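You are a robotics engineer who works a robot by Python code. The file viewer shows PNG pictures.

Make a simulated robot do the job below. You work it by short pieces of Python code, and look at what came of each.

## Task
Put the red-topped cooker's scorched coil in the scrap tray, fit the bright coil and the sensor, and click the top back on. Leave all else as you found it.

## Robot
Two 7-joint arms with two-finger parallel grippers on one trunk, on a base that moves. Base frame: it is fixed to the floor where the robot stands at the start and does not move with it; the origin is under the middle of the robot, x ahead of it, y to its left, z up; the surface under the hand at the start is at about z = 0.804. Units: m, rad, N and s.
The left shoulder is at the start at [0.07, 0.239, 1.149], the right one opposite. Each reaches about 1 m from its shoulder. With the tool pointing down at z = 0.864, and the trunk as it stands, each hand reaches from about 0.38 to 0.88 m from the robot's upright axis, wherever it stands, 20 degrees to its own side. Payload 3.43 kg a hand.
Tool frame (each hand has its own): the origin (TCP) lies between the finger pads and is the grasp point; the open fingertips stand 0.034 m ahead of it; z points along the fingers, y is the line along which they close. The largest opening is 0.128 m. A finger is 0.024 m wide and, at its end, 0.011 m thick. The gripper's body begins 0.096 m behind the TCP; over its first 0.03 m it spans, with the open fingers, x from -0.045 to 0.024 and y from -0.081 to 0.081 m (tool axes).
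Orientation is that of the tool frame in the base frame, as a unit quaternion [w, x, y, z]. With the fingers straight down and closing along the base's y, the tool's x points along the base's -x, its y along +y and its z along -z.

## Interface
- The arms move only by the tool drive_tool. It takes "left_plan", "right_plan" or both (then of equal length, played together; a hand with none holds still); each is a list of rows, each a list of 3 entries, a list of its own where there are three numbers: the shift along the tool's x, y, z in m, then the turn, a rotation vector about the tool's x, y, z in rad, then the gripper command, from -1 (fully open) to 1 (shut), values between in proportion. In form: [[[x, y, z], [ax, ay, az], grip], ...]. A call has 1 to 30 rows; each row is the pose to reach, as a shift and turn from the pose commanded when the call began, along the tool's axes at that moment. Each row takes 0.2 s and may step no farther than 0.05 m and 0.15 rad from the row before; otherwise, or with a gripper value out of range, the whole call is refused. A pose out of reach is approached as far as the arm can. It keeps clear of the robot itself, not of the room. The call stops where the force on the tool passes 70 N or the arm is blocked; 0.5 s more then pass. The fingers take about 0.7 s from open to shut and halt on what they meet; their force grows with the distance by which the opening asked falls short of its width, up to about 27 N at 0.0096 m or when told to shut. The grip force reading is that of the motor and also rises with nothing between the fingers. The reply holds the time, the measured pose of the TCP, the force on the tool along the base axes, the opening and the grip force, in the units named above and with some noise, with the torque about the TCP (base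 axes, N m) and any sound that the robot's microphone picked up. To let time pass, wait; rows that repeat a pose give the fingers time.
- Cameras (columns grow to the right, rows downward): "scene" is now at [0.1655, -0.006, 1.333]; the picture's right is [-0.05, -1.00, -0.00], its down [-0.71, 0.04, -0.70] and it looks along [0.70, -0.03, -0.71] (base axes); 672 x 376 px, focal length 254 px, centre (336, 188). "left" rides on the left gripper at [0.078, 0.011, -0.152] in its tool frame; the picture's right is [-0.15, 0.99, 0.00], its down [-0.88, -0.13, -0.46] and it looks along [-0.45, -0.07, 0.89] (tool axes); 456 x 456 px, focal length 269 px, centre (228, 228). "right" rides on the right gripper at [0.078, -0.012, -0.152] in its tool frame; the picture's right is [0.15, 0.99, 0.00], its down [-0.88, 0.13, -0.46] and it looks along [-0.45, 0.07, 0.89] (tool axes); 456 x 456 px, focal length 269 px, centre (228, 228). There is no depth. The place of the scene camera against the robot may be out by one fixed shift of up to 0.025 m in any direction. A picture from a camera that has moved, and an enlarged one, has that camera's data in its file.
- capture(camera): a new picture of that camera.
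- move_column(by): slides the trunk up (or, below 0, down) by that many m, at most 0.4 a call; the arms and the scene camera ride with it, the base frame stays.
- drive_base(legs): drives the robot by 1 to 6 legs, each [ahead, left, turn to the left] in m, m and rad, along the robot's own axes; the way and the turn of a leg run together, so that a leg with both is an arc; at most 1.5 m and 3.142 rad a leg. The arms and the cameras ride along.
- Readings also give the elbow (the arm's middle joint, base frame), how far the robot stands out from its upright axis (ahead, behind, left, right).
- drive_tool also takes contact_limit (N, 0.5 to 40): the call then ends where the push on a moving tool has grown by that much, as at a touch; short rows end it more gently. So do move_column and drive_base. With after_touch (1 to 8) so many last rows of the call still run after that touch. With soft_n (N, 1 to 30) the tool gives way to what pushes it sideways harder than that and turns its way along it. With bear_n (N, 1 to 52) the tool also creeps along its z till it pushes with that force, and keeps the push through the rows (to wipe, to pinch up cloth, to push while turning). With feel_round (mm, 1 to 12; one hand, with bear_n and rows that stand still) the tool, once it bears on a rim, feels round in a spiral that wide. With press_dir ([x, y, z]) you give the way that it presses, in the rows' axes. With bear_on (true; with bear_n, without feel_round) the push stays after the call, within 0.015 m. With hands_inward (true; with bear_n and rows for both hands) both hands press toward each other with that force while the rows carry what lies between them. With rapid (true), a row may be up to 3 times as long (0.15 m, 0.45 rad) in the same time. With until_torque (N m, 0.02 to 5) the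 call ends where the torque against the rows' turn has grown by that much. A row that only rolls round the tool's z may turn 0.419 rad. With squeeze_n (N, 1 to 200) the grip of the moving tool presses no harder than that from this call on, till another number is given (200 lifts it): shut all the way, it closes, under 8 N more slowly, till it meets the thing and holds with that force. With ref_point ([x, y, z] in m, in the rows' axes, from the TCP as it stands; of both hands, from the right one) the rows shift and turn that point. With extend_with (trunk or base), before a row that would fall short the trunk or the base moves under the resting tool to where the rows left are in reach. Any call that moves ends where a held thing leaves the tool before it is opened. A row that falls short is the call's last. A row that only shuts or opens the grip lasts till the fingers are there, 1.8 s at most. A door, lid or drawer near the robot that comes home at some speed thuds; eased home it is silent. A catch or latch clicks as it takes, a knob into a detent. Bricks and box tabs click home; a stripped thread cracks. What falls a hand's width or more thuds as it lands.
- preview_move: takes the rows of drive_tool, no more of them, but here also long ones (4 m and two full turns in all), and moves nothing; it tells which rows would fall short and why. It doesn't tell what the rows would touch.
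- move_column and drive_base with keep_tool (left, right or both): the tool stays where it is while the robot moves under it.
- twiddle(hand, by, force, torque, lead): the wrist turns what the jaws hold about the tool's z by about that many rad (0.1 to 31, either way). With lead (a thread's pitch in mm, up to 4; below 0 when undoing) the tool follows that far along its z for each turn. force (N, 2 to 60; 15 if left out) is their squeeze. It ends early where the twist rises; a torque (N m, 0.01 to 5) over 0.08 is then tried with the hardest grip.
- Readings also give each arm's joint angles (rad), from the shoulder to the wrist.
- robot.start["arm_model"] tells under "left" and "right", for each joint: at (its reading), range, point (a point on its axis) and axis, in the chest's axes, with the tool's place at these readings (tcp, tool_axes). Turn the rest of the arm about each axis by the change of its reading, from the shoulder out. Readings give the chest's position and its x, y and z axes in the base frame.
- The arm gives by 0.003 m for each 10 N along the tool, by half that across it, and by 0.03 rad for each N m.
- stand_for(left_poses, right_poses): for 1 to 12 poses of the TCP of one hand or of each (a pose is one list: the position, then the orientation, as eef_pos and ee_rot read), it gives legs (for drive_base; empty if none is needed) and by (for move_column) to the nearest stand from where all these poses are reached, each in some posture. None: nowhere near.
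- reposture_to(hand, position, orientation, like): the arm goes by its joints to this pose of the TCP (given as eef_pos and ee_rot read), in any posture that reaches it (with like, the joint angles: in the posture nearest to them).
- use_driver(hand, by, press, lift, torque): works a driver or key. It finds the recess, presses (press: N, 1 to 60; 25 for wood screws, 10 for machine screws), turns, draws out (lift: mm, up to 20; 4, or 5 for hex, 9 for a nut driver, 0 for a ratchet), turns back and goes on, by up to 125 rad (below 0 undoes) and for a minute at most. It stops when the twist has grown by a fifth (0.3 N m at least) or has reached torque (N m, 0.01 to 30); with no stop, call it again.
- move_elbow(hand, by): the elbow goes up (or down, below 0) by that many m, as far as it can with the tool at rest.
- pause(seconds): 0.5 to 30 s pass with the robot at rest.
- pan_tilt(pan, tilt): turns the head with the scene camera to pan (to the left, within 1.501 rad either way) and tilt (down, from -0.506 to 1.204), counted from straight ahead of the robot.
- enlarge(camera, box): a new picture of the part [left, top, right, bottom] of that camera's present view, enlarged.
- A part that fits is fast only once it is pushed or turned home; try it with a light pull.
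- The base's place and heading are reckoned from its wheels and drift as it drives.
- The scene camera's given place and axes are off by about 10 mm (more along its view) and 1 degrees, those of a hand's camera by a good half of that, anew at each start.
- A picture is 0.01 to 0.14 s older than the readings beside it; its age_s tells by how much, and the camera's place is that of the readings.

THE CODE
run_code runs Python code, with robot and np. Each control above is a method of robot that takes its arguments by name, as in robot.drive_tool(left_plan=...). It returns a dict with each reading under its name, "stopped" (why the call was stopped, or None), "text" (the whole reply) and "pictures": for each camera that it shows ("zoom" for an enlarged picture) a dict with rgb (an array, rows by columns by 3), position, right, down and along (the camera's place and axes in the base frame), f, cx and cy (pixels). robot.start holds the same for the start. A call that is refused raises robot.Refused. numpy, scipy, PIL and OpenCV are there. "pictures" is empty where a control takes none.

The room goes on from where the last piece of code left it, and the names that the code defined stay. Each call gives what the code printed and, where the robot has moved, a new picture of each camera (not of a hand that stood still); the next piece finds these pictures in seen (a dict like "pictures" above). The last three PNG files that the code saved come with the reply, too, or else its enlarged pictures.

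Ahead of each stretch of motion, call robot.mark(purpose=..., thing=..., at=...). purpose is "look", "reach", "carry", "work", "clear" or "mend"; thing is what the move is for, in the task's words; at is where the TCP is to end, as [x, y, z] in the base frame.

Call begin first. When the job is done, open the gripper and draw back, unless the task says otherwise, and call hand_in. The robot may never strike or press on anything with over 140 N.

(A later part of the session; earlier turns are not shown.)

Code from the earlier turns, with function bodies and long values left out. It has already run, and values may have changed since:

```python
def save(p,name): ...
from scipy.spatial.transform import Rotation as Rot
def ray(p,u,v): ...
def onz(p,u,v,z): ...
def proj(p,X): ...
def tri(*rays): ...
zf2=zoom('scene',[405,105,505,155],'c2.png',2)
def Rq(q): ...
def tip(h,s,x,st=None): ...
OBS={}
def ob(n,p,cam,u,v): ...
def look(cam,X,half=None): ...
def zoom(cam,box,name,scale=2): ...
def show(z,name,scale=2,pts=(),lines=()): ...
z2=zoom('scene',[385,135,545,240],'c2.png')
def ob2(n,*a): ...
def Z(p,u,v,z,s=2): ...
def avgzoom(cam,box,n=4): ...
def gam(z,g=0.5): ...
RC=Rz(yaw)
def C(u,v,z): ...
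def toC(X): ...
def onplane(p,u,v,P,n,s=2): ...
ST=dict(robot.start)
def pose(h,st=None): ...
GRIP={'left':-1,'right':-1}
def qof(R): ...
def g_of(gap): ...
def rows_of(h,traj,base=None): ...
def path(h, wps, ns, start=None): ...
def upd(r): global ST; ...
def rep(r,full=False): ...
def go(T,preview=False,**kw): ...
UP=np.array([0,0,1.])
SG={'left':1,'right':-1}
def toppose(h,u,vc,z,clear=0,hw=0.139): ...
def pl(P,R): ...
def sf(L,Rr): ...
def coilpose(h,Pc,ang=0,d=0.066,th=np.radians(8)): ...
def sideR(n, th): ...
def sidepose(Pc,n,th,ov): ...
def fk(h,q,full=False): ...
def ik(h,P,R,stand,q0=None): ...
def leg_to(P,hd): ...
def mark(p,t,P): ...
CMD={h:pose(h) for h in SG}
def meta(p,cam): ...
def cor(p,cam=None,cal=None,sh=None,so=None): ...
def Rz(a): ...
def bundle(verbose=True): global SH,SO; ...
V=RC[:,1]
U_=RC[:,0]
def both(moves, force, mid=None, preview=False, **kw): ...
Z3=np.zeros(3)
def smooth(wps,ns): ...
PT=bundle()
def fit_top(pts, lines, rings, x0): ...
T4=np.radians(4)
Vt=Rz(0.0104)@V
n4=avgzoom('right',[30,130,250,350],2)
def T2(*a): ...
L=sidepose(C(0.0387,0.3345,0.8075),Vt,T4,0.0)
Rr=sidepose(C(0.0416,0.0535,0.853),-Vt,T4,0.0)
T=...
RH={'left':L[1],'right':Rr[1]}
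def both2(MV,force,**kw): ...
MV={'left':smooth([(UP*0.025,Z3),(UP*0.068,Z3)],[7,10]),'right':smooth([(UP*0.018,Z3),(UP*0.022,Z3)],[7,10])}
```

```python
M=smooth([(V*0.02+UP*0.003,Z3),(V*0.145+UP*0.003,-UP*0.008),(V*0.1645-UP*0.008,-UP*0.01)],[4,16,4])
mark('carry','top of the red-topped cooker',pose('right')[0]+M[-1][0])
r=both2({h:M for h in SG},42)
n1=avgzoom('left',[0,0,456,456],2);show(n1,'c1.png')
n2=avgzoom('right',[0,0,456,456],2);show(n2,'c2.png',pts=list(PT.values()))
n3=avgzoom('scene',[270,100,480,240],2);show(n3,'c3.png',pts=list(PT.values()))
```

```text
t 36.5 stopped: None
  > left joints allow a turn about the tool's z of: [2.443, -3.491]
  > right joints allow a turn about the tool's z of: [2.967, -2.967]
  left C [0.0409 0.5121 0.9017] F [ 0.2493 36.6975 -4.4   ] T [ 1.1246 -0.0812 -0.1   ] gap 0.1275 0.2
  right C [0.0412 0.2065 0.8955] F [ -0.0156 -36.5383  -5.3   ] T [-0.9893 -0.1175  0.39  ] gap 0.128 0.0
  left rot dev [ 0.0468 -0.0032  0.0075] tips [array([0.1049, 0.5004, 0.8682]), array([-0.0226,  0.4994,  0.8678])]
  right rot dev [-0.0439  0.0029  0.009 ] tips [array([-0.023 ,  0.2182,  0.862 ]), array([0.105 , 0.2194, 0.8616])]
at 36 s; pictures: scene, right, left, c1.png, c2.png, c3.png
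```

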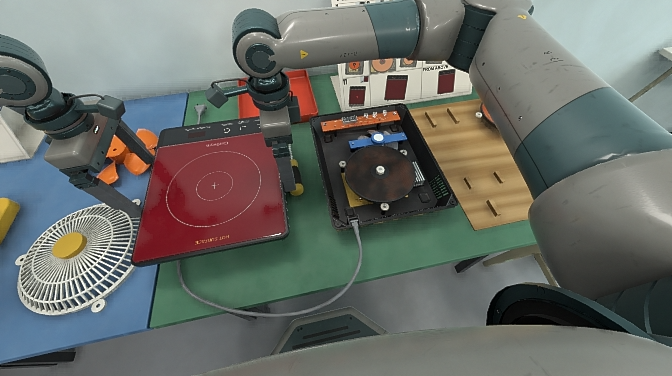

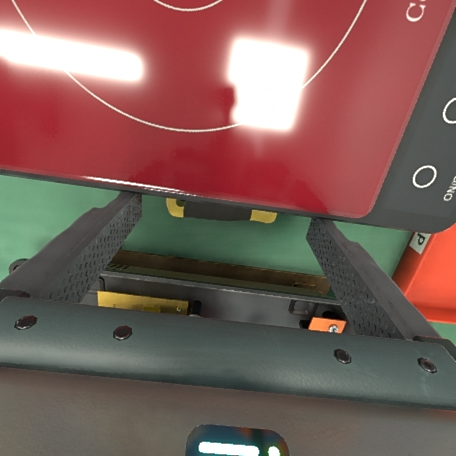

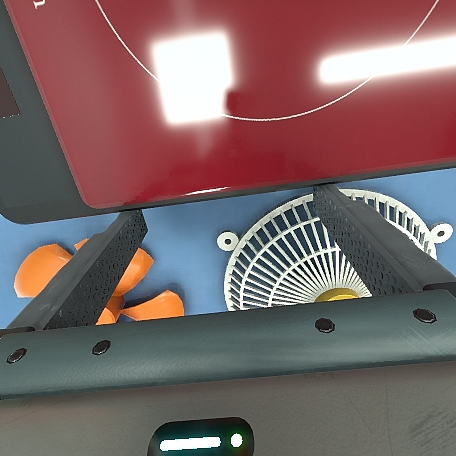

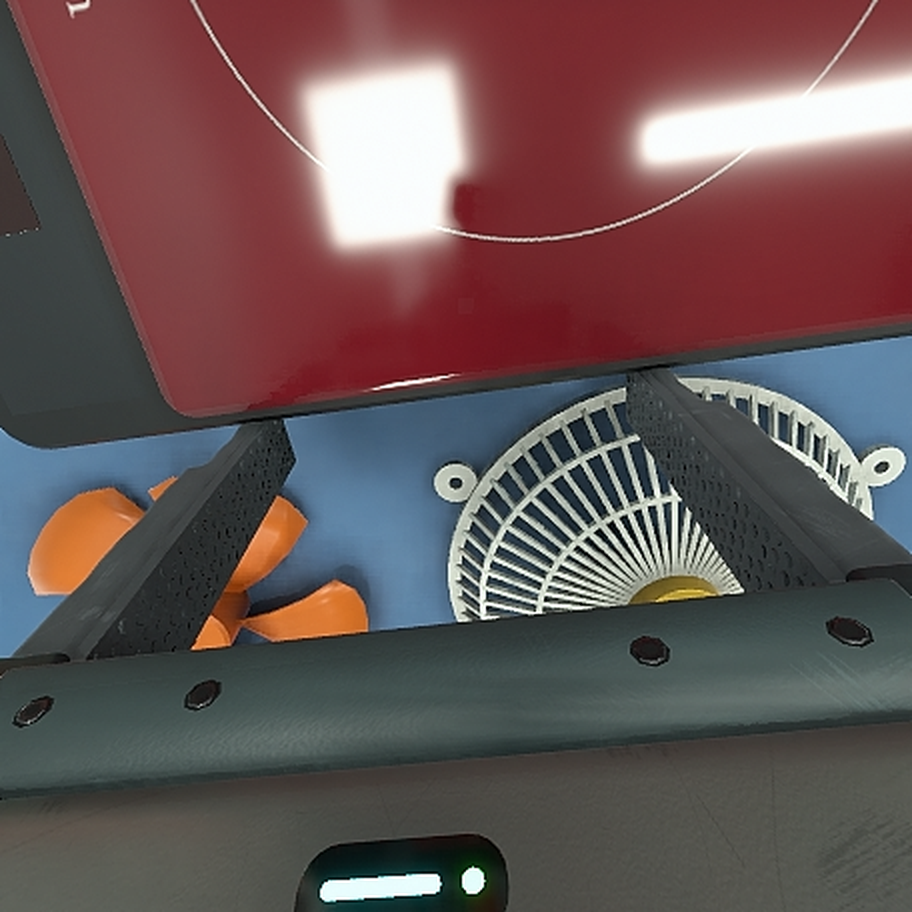

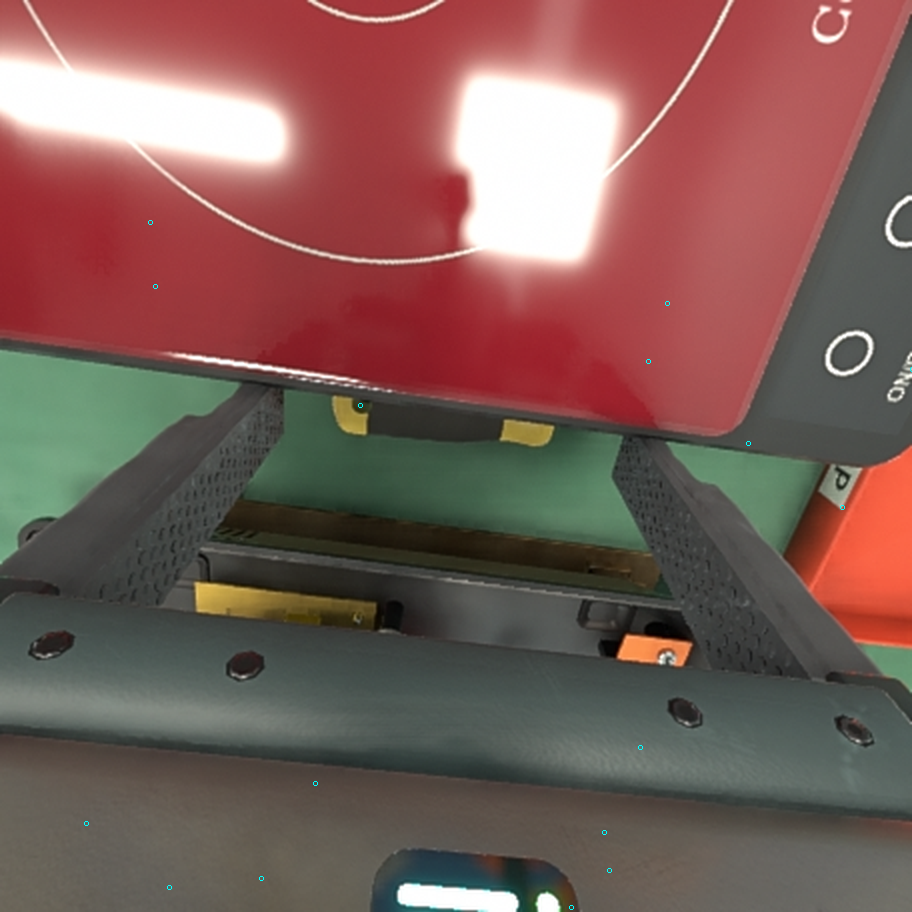

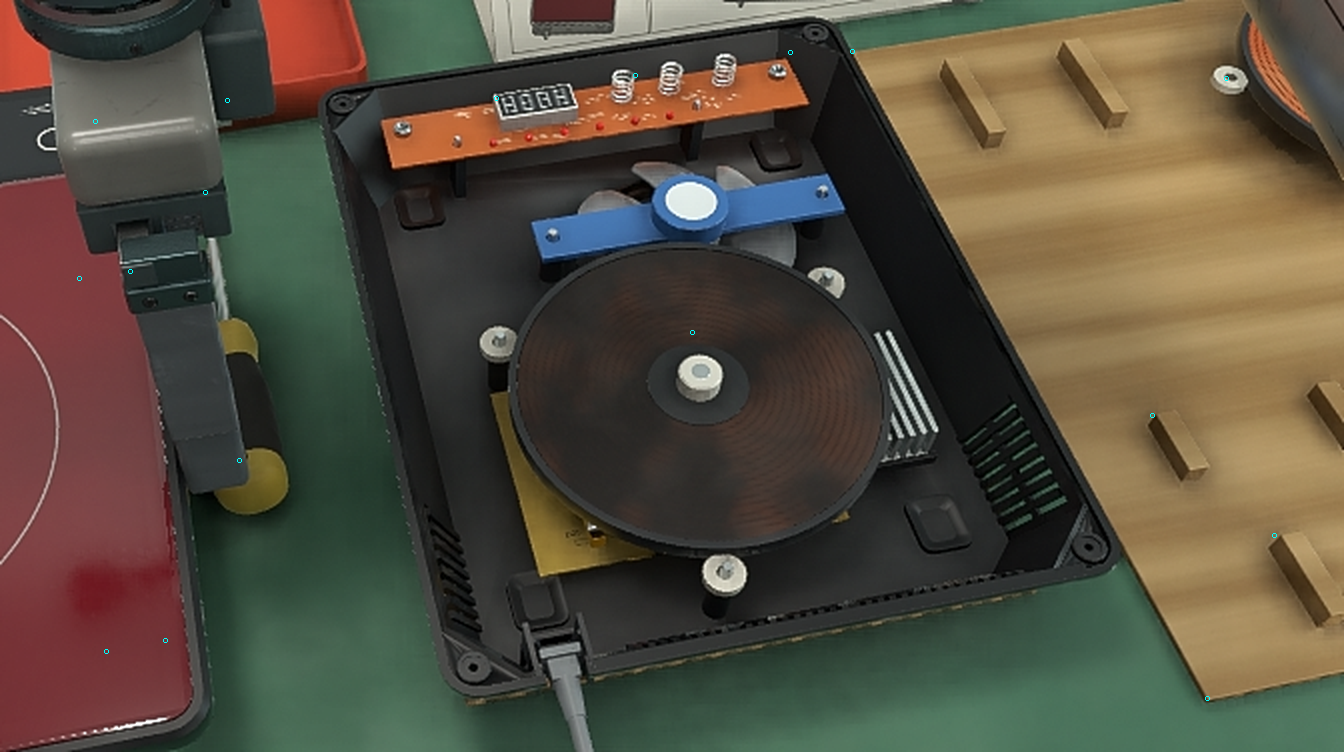

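```python
MV={'left':smooth([(-UP*0.040-U_*0.001,Z3),(-UP*0.0485-U_*0.001,Z3)],[7,4]),'right':smooth([(-UP*0.034-U_*0.001,Z3),(-UP*0.042-U_*0.001,Z3)],[7,4])}
mark('carry','top of the red-topped cooker',pose('right')[0]+MV['right'][-1][0])
r=both2(MV,40)
```

```text
t 38.9 stopped: None
  > left joints allow a turn about the tool's z of: [2.443, -3.491]
  > right joints allow a turn about the tool's z of: [3.142, -2.967]
  left C [0.0398 0.5115 0.8532] F [ 0.6497 39.8787 -1.8   ] T [ 1.1712  0.1644 -0.2   ] gap 0.1275 0.0
  right C [0.0407 0.2076 0.8534] F [  0.0057 -40.7156  -2.7   ] T [-1.1573  0.0161  0.4   ] gap 0.128 0.1
  left rot dev [ 0.0511 -0.0022  0.0075] tips [array([0.1037, 0.4999, 0.8196]), array([-0.0238,  0.4989,  0.8193])]
  right rot dev [-0.0524  0.0038  0.0075] tips [array([-0.0235,  0.2191,  0.8199]), array([0.1045, 0.2201, 0.8193])]
at 39 s; pictures: scene, right, left
```

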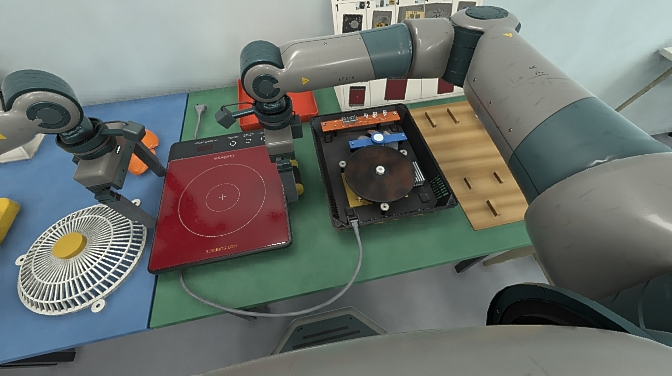

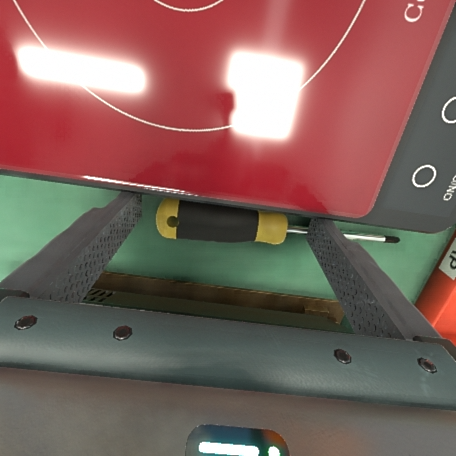

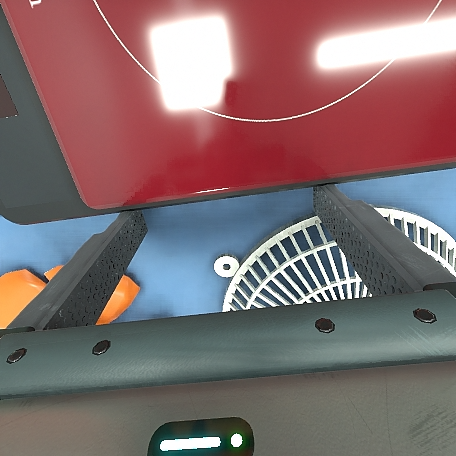

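```python
MV={h:[(-UP*0.001,Z3),(-UP*0.0015,Z3)]+[(-UP*0.0015+V*SG[h]*0.0025*i,Z3) for i in range(1,5)] for h in SG}
mark('clear','top of the red-topped cooker',pose('right')[0]-V*0.003)
r=both2(MV,None)
o1=avgzoom('scene',[335,135,425,215],3);show(gam(o1,0.7),'c1.png')
o2=avgzoom('scene',[300,98,470,235],3);show(gam(o2,0.6),'c2.png')
```

```text
t 40.5 stopped: None
  > left joints allow a turn about the tool's z of: [2.443, -3.491]
  > right joints allow a turn about the tool's z of: [3.142, -2.967]
  left C [0.039  0.5131 0.8528] F [ 0.0533 12.6114 -2.2   ] T [ 0.3957  0.047  -0.06  ] gap 0.1275 0.1
  right C [0.0406 0.2056 0.8538] F [  0.3497 -13.7058  -2.1   ] T [-0.4257  0.0096  0.16  ] gap 0.128 0.1
  left rot dev [ 0.0214 -0.0009  0.0074] tips [array([0.1029, 0.5006, 0.8195]), array([-0.0246,  0.4996,  0.8193])]
  right rot dev [-0.0227  0.0024  0.0062] tips [array([-0.0236,  0.2182,  0.8205]), array([0.1044, 0.2191, 0.8202])]
at 40 s; pictures: scene, c1.png, c2.png
```

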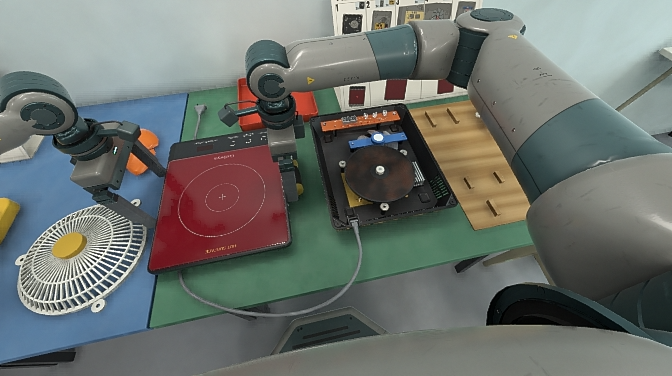

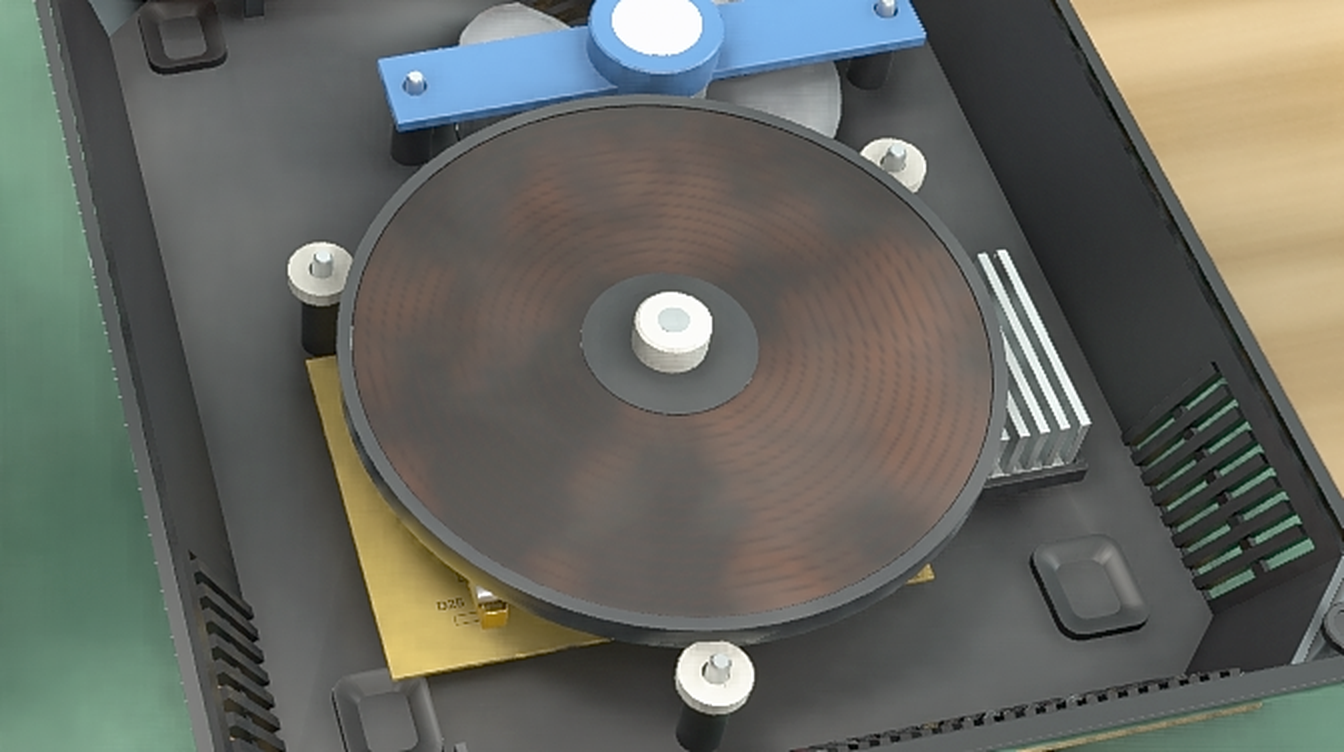

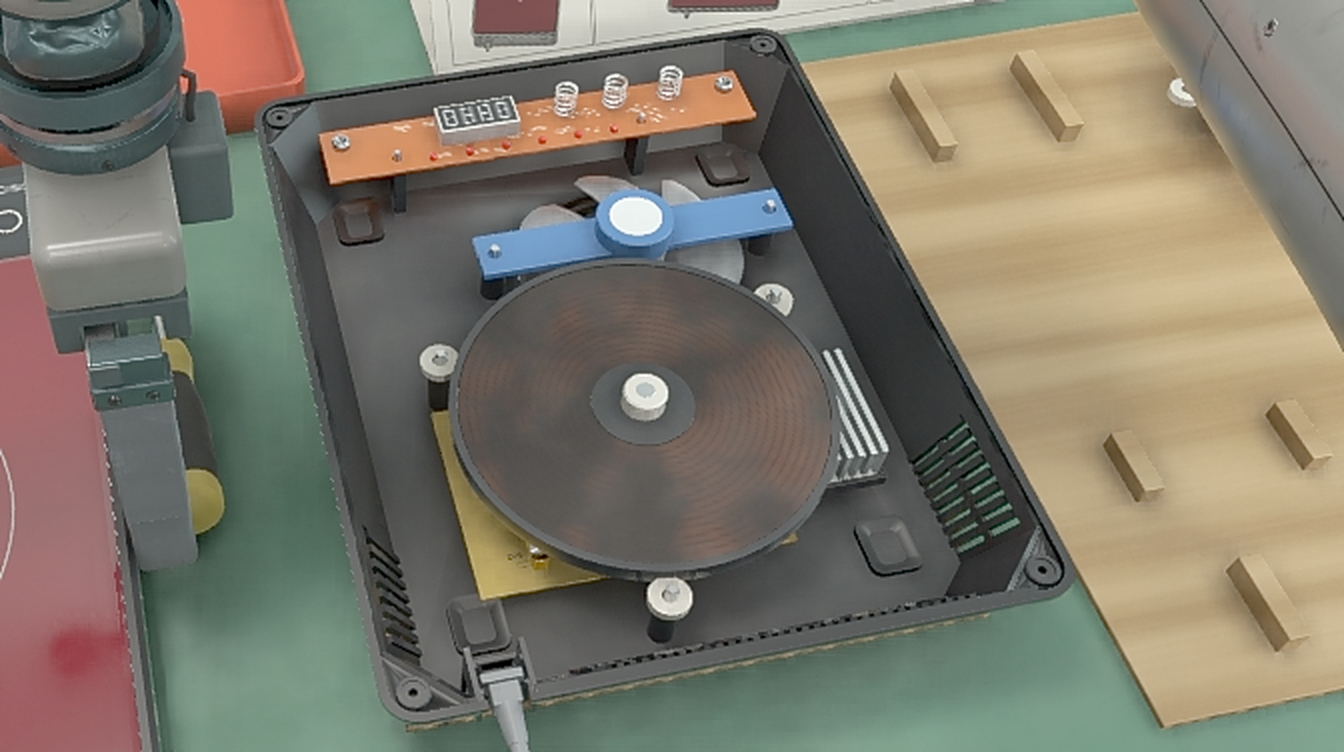

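```python
for h in SG: CMD[h]=(pose(h)[0]-V*SG[h]*0.0035,RH[h])
RS=sideR(-V,0.0)
def tipat(P,R): return P-R[:,2]*0.034
l0,r0_=CMD['left'][0],CMD['right'][0]
T={'left':path('left',[(l0+V*0.008,RH['left'],-1),(l0+V*0.009+UP*0.04,RH['left'],-1),(C(0.04,0.36,0.95),sideR(Rz(-0.3)@V,np.radians(10)),g_of(0.04))],[3,4,12]),
   'right':path('right',[(r0_-V*0.008,RH['right'],-1),(r0_-V*0.012+UP*0.055,RH['right'],-1),(C(0.02,0.12,0.94),RS,g_of(0.09)),(tipat(C(-0.0165,0.001,0.882),RS),RS,g_of(0.034))],[3,4,5,7])}
mark('reach','sensor',T['right'][-1][0])
r=go(T)
p1=avgzoom('right',[90,70,390,370],2);show(gam(p1,0.8),'c1.png',pts=[tip('right',s,x,ST) for s in (-1,1) for x in (-1,1)]+[C(-0.0174,0.0014,0.8604)])
p2=avgzoom('scene',[120,110,400,280],2);show(p2,'c2.png')
```

```text
t 45.5 stopped: None
  > left joints allow a turn about the tool's z of: [2.443, -3.491]
  > right joints allow a turn about the tool's z of: [2.967, -2.793]
  left C [0.0389 0.357  0.9501] F [-0.0696 -0.9029  0.1   ] T [0.0056 0.0295 0.    ] gap 0.0391 0.1
  right C [-0.0172  0.0005  0.919 ] F [-0.0187 -0.0982 -0.8   ] T [-0.0215 -0.0061 -0.01  ] gap 0.0328 0.0
at 46 s; pictures: scene, right, left, c1.png, c2.png
```

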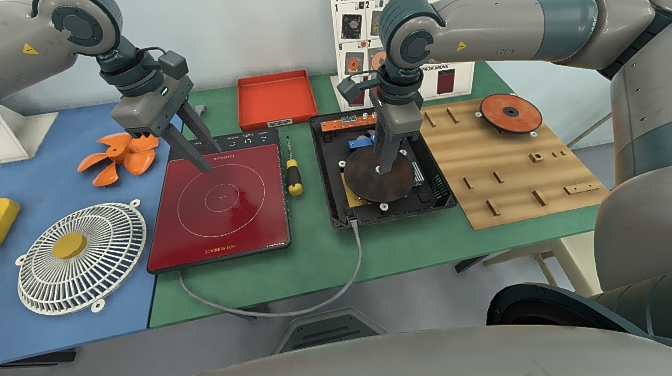

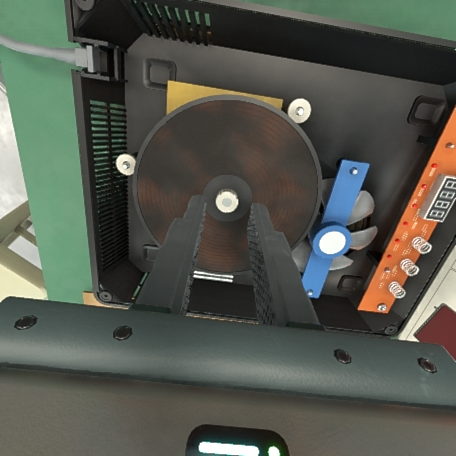

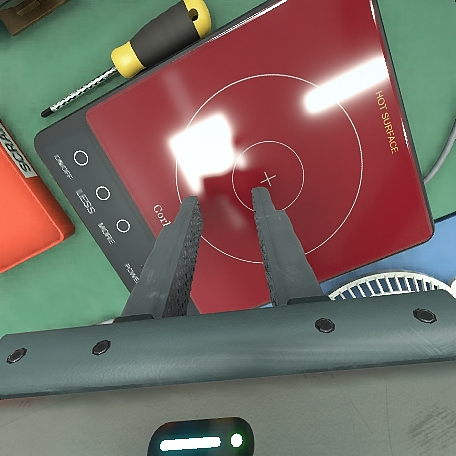

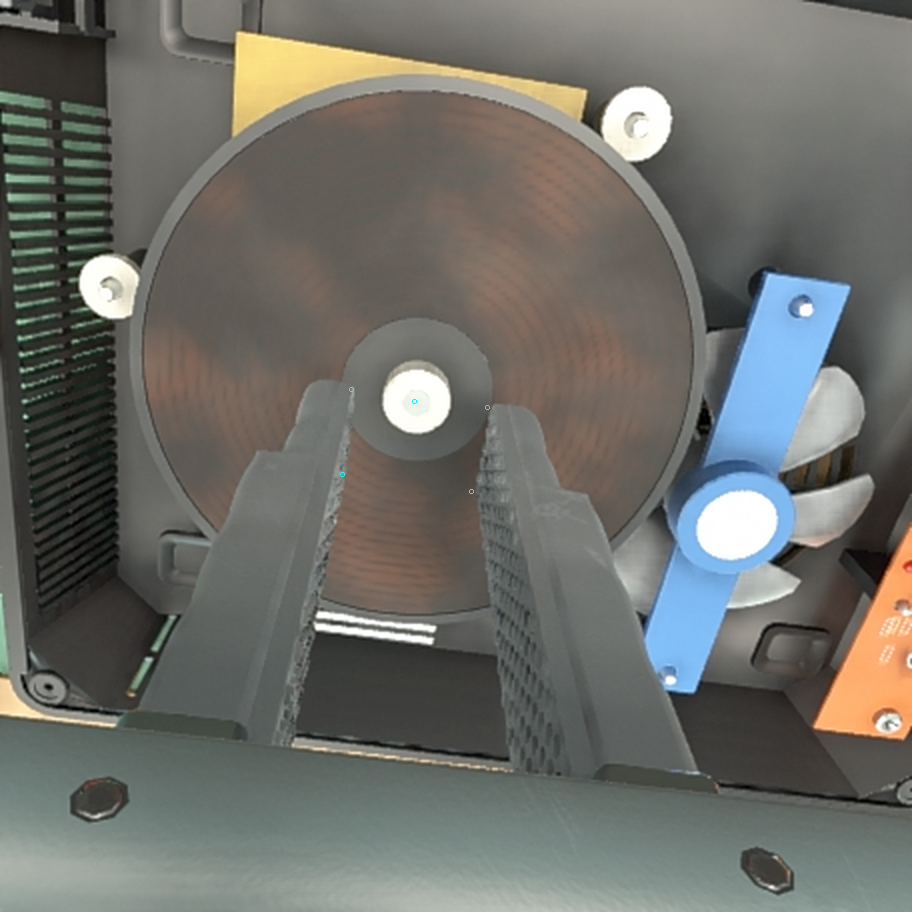

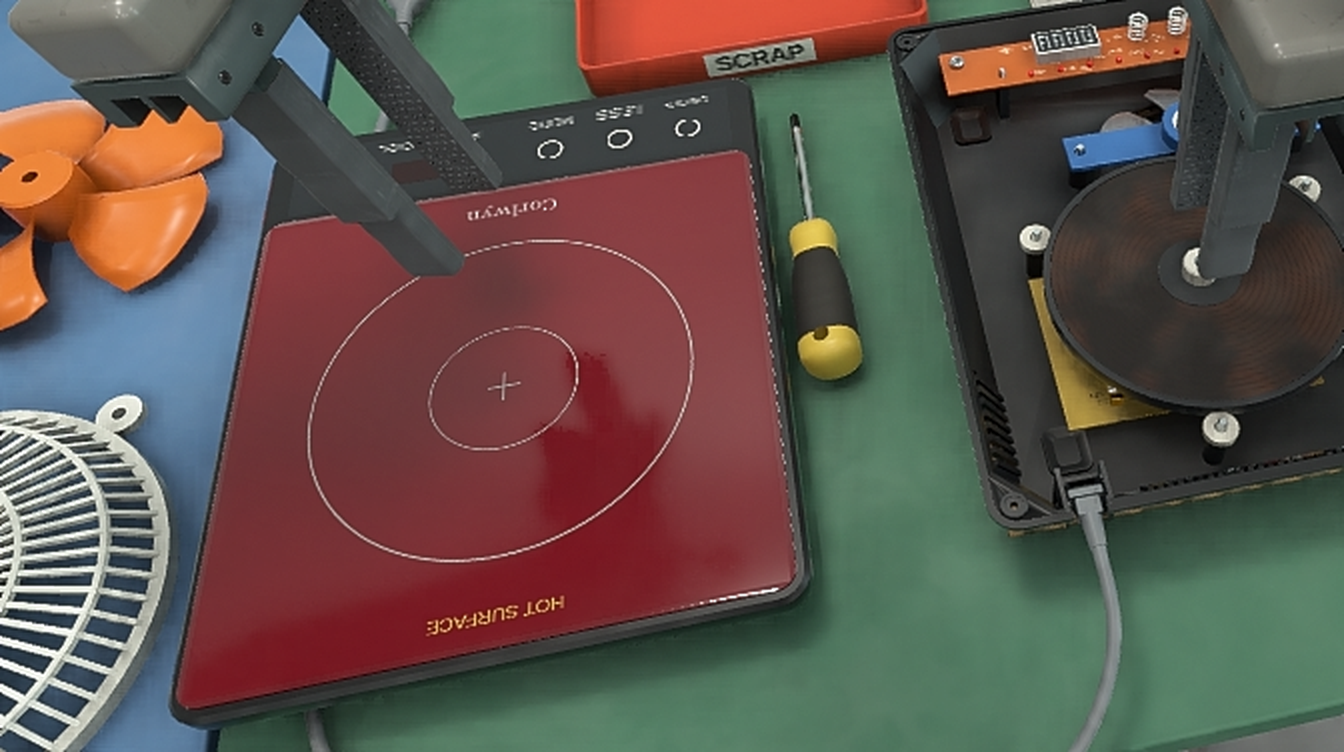

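```python
ob2('sens',p1,416.5,402,o1,673,320,n4,508,437)
ob2('hub',p1,418.5,389,o1,670,344,n4,519,419)
ob2('earL',p1,636,124,o1,320,269);ob2('earN',p1,111,287,o1,715,673,n4,97,286);ob2('earR',o1,893,163,n4,700,720)
ob2('bpegL',p1,803,308,o1,415,78,n2,554,411);ob2('bpegR',p1,670,679,o1,888,4,n2,501,643)
ob2('motor',p1,737,525,o2,635,215,n2,526,547)
ob2('scrR',p1,887,721,o2,724,83);ob2('bossNR',p1,47,688,o2,1042.5,569.5)
ob2('pcb1',p1,237,32,o1,393,679);ob2('pcb2',p1,587,90,o1,305,361)
ob2('blue1',p1,764,273,o1,397,126);ob2('blue2',p1,850,285,o1,378,59)
ob2('hs1',p1,434,643,o1,1004,250,n4,589,753)
PT=bundle()
for k in ('sens','hub','earL','earN','earR','bpegL','bpegR','motor','scrR','bossNR','pcb1','pcb2','blue1','blue2','hs1','cross'): print(k,toC(PT[k]))
p3=avgzoom('right',[0,0,456,456],2);show(gam(p3,0.6),'c1.png')
p4=avgzoom('left',[0,0,456,456],2)
p5=avgzoom('scene',[465,85,585,175],3);show(p5,'c2.png',pts=[PT['coilc'],PT['ear1'],C(-0.0296,-0.4221,0.812)])
print('sensor dia',np.linalg.norm(Z(p1,383,400,0.86)-Z(p1,451,400,0.86)),'ear dia',np.linalg.norm(Z(p1,601,128,0.843)-Z(p1,672,120,0.843)),'coil dia',np.linalg.norm(Z(p1,130,355,0.85)-Z(p1,706,345,0.85)))
```

```text
cost 19865.534836069928 323 worst [('bpegLscene1', np.float64(64.5)), ('bpegLright1', np.float64(63.0)), ('bpegLright1', np.float64(58.7)), ('bpegRright1', np.float64(-58.3))]
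{'scene': array([-0.0986, -0.0385,  0.0246,  0.0241, -0.0295,  0.0398]), 'left': array([ 0.0528,  0.0189, -0.0155, -0.001 ,  0.0112,  0.005 ]), 'right': array([ 0.0035,  0.0258, -0.0238, -0.0055, -0.0072,  0.002 ])} [-0.0115 -0.0145  0.0598] {0: array([ 0.0008,  0.0012, -0.0101])}
sens [-0.0178 -0.0008  0.8512]
hub [-0.0175 -0.0008  0.841 ]
earL [0.0248 0.0795 0.8384]
earN [-0.1058  0.0132  0.8395]
earR [ 0.0324 -0.0822  0.8303]
bpegL [ 0.3275 -0.0243  0.298 ]
bpegR [ 0.2322 -0.2615  0.5326]
motor [ 0.278  -0.1722  0.4398]
scrR [ 0.1657 -0.0903  0.847 ]
bossNR [-0.126  -0.1337  0.8407]
pcb1 [-0.0812  0.0819  0.8168]
pcb2 [0.0162 0.0852 0.8084]
blue1 [0.088  0.0441 0.8025]
blue2 [0.1335 0.0412 0.774 ]
hs1 [ 0.0061 -0.1033  0.8239]
cross [-0.003   0.0002  0.8589]
sensor dia 0.01830830439781863 ear dia 0.01774300877982884 coil dia 0.1579497041551449
at 46 s; pictures: c1.png, c2.png
```

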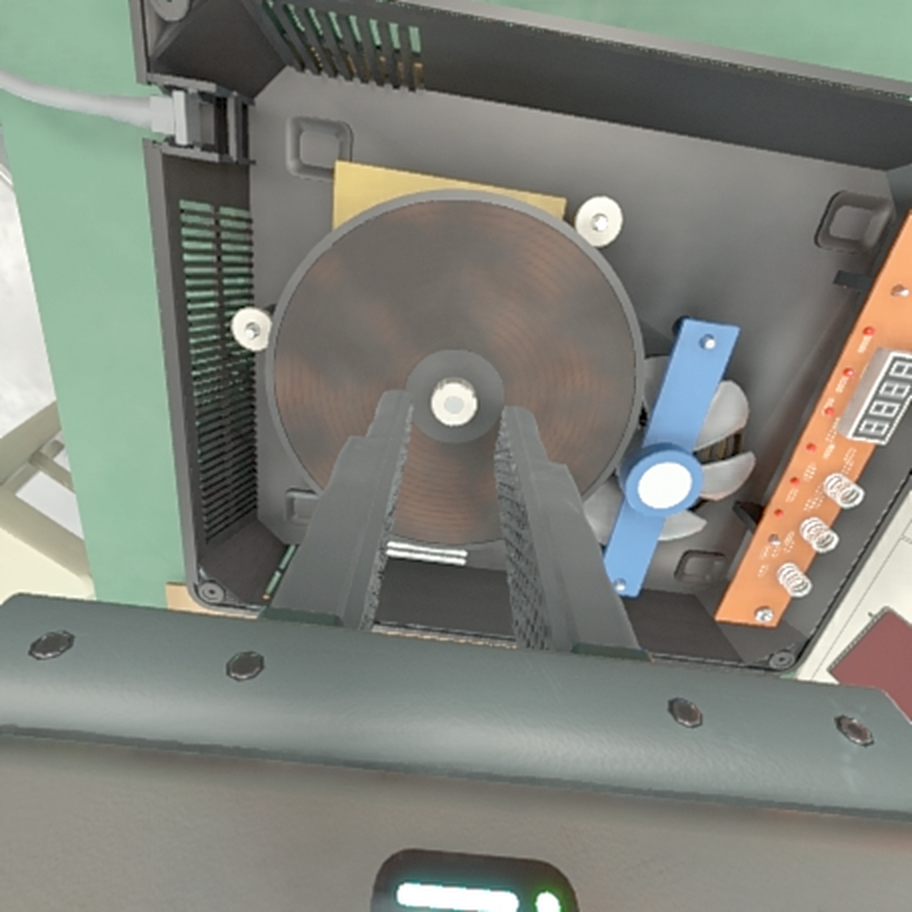

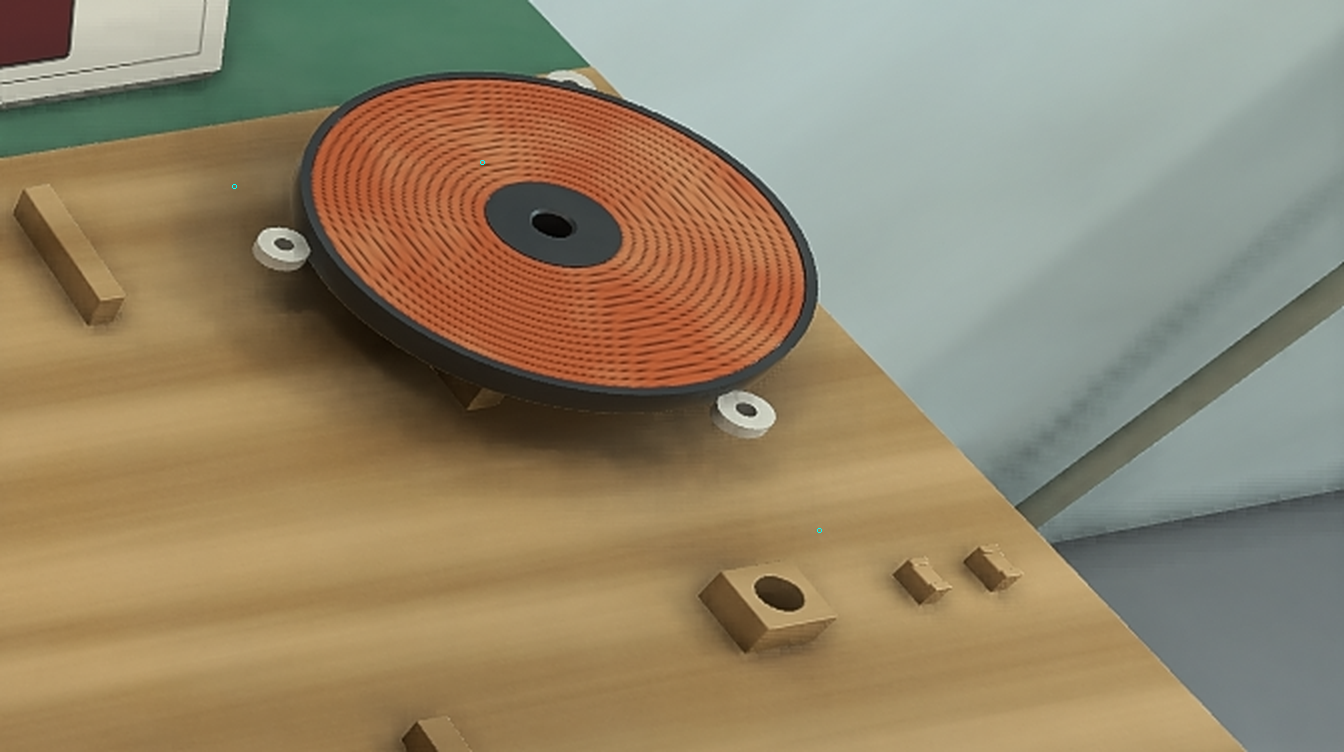

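```python
for k in ('bpegL','bpegR','motor'): OBS[k].pop()
ob2('coilc',p5,552,223,zf2,615,539);ob2('ear1',p5,284,244,zf2,266,574);ob2('ear3',p5,747,409,z2,704,164);ob2('hold',p5,780,593,z2,733,283)
PT=bundle();PT=bundle()
for k in ('sens','hub','earL','earN','earR','bpegL','bpegR','motor','scrR','bossNR','pcb1','pcb2','blue1','blue2','hs1','cross','coilc','ear1','ear3','hold'): print(k,toC(PT[k]))
print('sensor dia',np.linalg.norm(Z(p1,383,400,0.86)-Z(p1,451,400,0.86)),'ear dia',np.linalg.norm(Z(p1,601,128,0.843)-Z(p1,672,120,0.843)),'coil dia',np.linalg.norm(Z(p1,130,355,0.85)-Z(p1,706,345,0.85)))
```

```text
cost 123.29412325890748 333 worst [('fixright', np.float64(-3.2)), ('fixright', np.float64(-2.5)), ('fixleft', np.float64(-2.5)), ('fixright', np.float64(-2.4))]
{'scene': array([ 0.0083, -0.01  ,  0.0128,  0.0151,  0.0141,  0.0009]), 'left': array([-0.0071, -0.0035, -0.0071,  0.002 , -0.0007,  0.001 ]), 'right': array([ 0.0062, -0.0073,  0.0017,  0.0027, -0.0044,  0.0001])} [ 0.0002 -0.0069  0.0173] {0: array([-0.0013,  0.0009, -0.0004])}
cost 123.29412325876542 333 worst [('fixright', np.float64(-3.2)), ('fixright', np.float64(-2.5)), ('fixleft', np.float64(-2.5)), ('fixright', np.float64(-2.4))]
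{'scene': array([ 0.0083, -0.01  ,  0.0128,  0.0151,  0.0141,  0.0009]), 'left': array([-0.0071, -0.0035, -0.0071,  0.002 , -0.0007,  0.001 ]), 'right': array([ 0.0062, -0.0073,  0.0017,  0.0027, -0.0044,  0.0001])} [ 0.0002 -0.0069  0.0173] {0: array([-0.0013,  0.0009, -0.0004])}
sens [-0.0168  0.0012  0.859 ]
hub [-0.0166  0.0014  0.8497]
earL [0.0277 0.0773 0.8452]
earN [-0.1043  0.0169  0.8458]
earR [ 0.0298 -0.0745  0.8456]
bpegL [0.0845 0.039  0.8472]
bpegR [ 0.0866 -0.0947  0.844 ]
motor [ 0.085  -0.0264  0.8537]
scrR [ 0.1629 -0.096   0.8512]
bossNR [-0.127  -0.1252  0.8513]
pcb1 [-0.0775  0.0832  0.8198]
pcb2 [0.0183 0.0831 0.8202]
blue1 [0.0729 0.0459 0.8425]
blue2 [0.097  0.0462 0.8431]
hs1 [ 0.0029 -0.0965  0.8371]
cross [-0.0013  0.0004  0.8669]
coilc [ 0.1207 -0.4307  0.8292]
ear1 [ 0.1373 -0.3438  0.8232]
ear3 [ 0.0306 -0.4433  0.8272]
hold [-0.0316 -0.4202  0.815 ]
sensor dia 0.01854747066771038 ear dia 0.01781874289698997 coil dia 0.15995430764680865
at 46 s; pictures: none, as the robot has not moved
```

```python
CMD={h:pose(h) for h in SG};CMD['right']=(CMD['right'][0],RS)
Pg=tipat(C(-0.0167,0.0013,0.8522),RS)
mark('reach','sensor',Pg)
r=go({'right':path('right',[(Pg,RS,g_of(0.028))],[6])})
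print([toC(tip('right',s,0,ST)) for s in (-1,1)])
if abs(ST['right_wrist_force'][2])<6:
    r=go({'right':[(Pg,RS,1)]})
    SGRIP=pose('right')
    mark('work','sensor',Pg+UP*0.04)
    r=go({'right':path('right',[(Pg+UP*0.012,RS,1),(Pg+UP*0.045,RS,1)],[4,3])})
    q=avgzoom('scene',[350,125,430,185],2);show(q,'c1.png')
    q2=avgzoom('right',[170,150,290,270],2);show(q2,'c2.png')
```

```text
t 47.0 stopped: None
  > right joints allow a turn about the tool's z of: [3.142, -2.793]
  left C [0.0397 0.3572 0.951 ] F [-0.3507 -0.2388  0.5   ] T [-0.0075 -0.0393  0.05  ] gap 0.0391 0.1
  right C [-0.0164  0.0016  0.8877] F [-0.378 -1.455  8.2  ] T [ 0.0557 -0.0818  0.02  ] gap 0.03 0.1
[array([-0.0314,  0.0014,  0.8537]), array([-0.0014,  0.0016,  0.8537])]
at 47 s; pictures: scene, right
```

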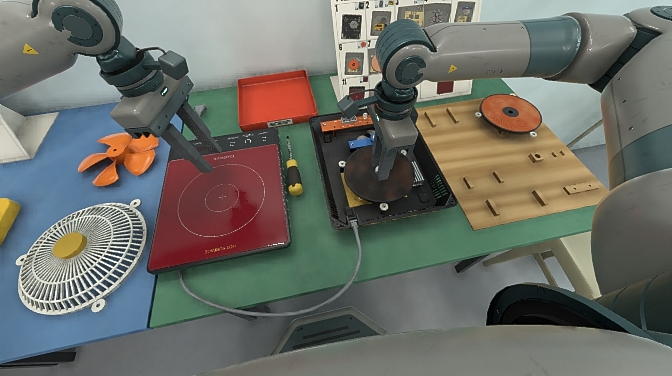

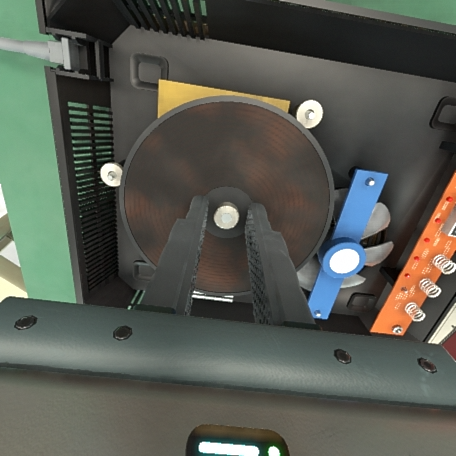

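```python
p6=avgzoom('right',[90,70,390,370],2)
Pg=Pg+UP*0.0025
mark('reach','sensor',Pg)
r=go({'right':[(Pg,RS,g_of(0.026)),(Pg,RS,1)]})
SGRIP=pose('right');SG0=avgzoom('right',[170,150,290,270],2)
mark('work','sensor',Pg+UP*0.04)
r=go({'right':path('right',[(Pg+UP*0.012,RS,1),(Pg+UP*0.04,RS,1)],[4,3])})
q=avgzoom('scene',[350,125,430,185],2);show(q,'c1.png')
q2=avgzoom('right',[170,150,290,270],2);show(q2,'c2.png');show(gam(p6,0.8),'c3.png',pts=[PT[k] for k in ('sens','earL','earN','motor','pcb1','pcb2','bpegL')])
```

```text
t 47.7 stopped: None
  > right joints allow a turn about the tool's z of: [3.142, -2.793]
  left C [0.0402 0.3572 0.9505] F [ 0.0473 -0.8233  0.5   ] T [-0.0417  0.0486 -0.03  ] gap 0.0391 0.0
  right C [-0.0163  0.0017  0.8877] F [ 0.9638 -0.2848  2.9   ] T [ 0.0295 -0.0056 -0.02  ] gap 0.017 26.8
t 49.6 stopped: None
  > right joints allow a turn about the tool's z of: [2.967, -2.793]
  left C [0.0398 0.3574 0.9505] F [ 0.1405 -0.332   0.4   ] T [ 0.051   0.0005 -0.02  ] gap 0.0391 0.1
  right C [-0.0174  0.      0.9279] F [-0.5186 -1.123  -0.7   ] T [ 0.0295 -0.0056  0.02  ] gap 0.017 27.3
at 50 s; pictures: scene, right, c1.png, c2.png, c3.png
```

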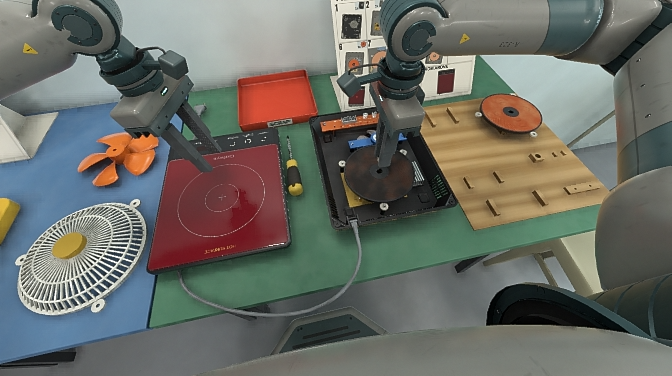

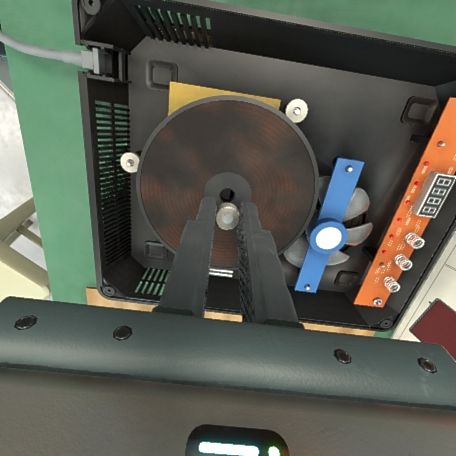

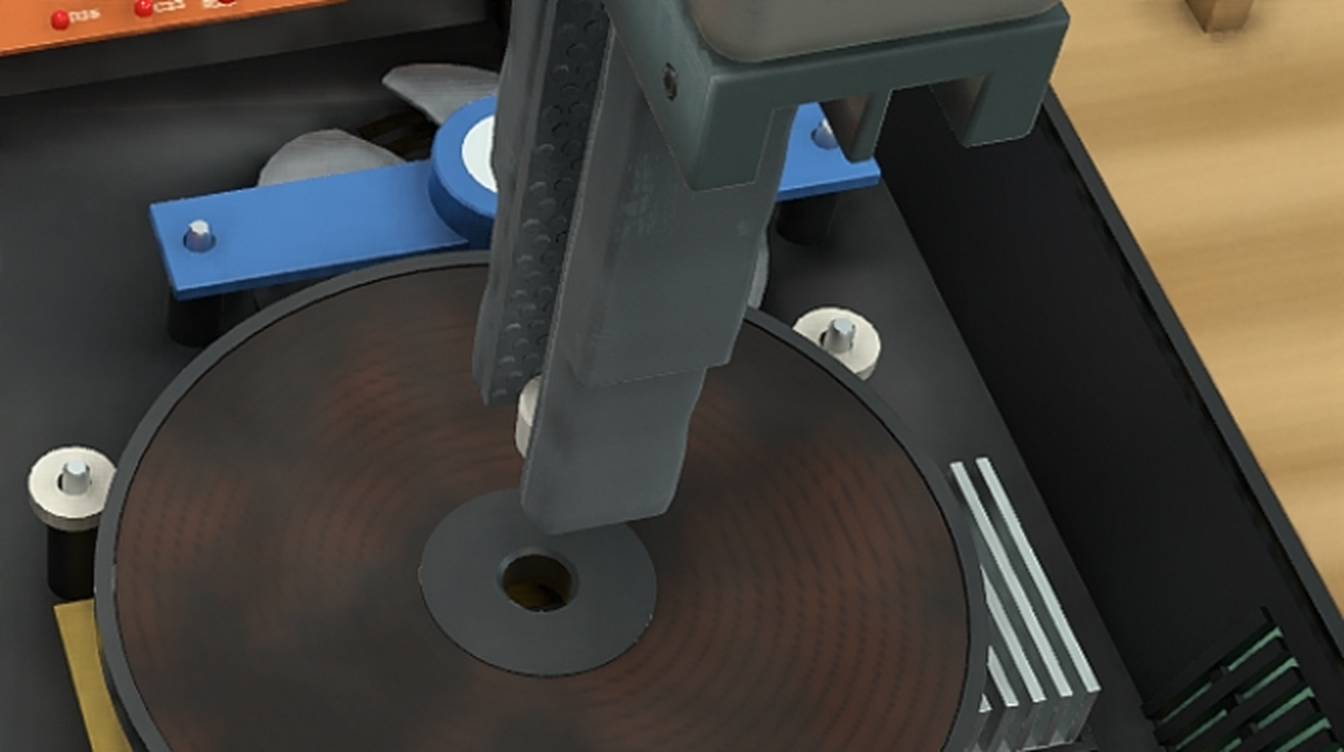

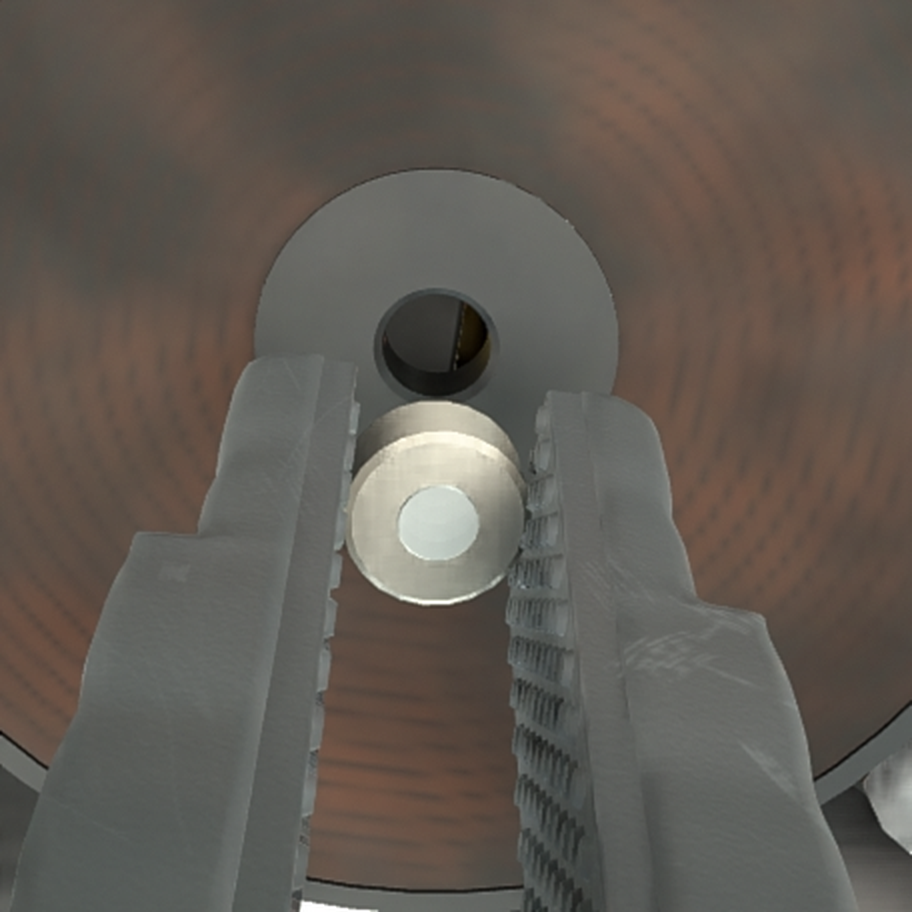

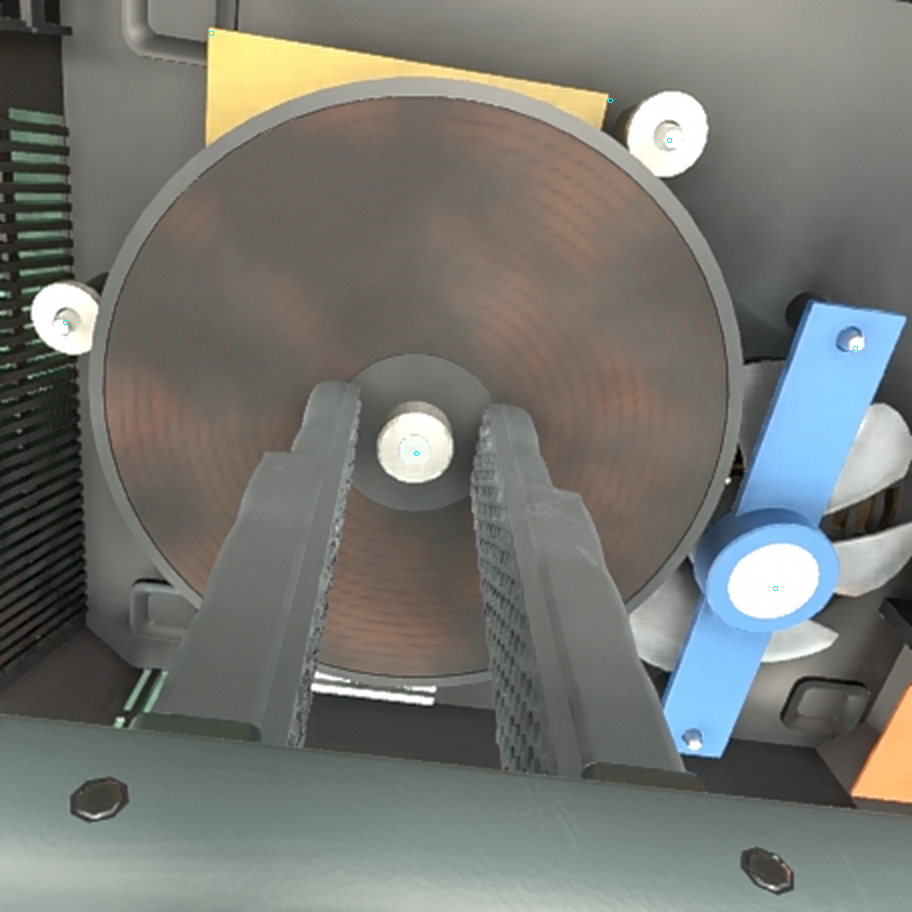

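```python
ob2('hub',q2,437,345,q,538,579)
Ph=tipat(C(-0.0316,-0.4205,0.85),RS)
mark('carry','sensor',Ph-UP*0.03)
r=go({'right':path('right',[(tipat(C(-0.022,-0.17,0.905),RS),RS,1),(Ph+UP*0.025+V*0.03,RS,1),(Ph,RS,1)],[6,6,4])})
q2=avgzoom('right',[170,150,290,270],2);show(q2,'c1.png',pts=[PT['hold']])
q3=avgzoom('right',[200,90,456,346],2);show(q3,'c2.png',pts=[PT[k] for k in ('hold','coilc','ear1','ear3')])
q4=avgzoom('scene',[505,120,585,175],2);show(q4,'c3.png',pts=[tip('right',s,x,ST) for s in (-1,1) for x in (-1,1)])
```

```text
t 53.9 stopped: None
  > right joints allow a turn about the tool's z of: [4.189, -1.571]
  left C [0.0412 0.356  0.9506] F [-0.2524 -0.2574 -0.4   ] T [ 0.008  -0.0117  0.    ] gap 0.0391 0.1
  right C [-0.0298 -0.4207  0.8817] F [ 0.9215  0.0286 -0.1   ] T [-0.0117 -0.008   0.    ] gap 0.017 27.2
at 54 s; pictures: scene, right, c1.png, c2.png, c3.png
```

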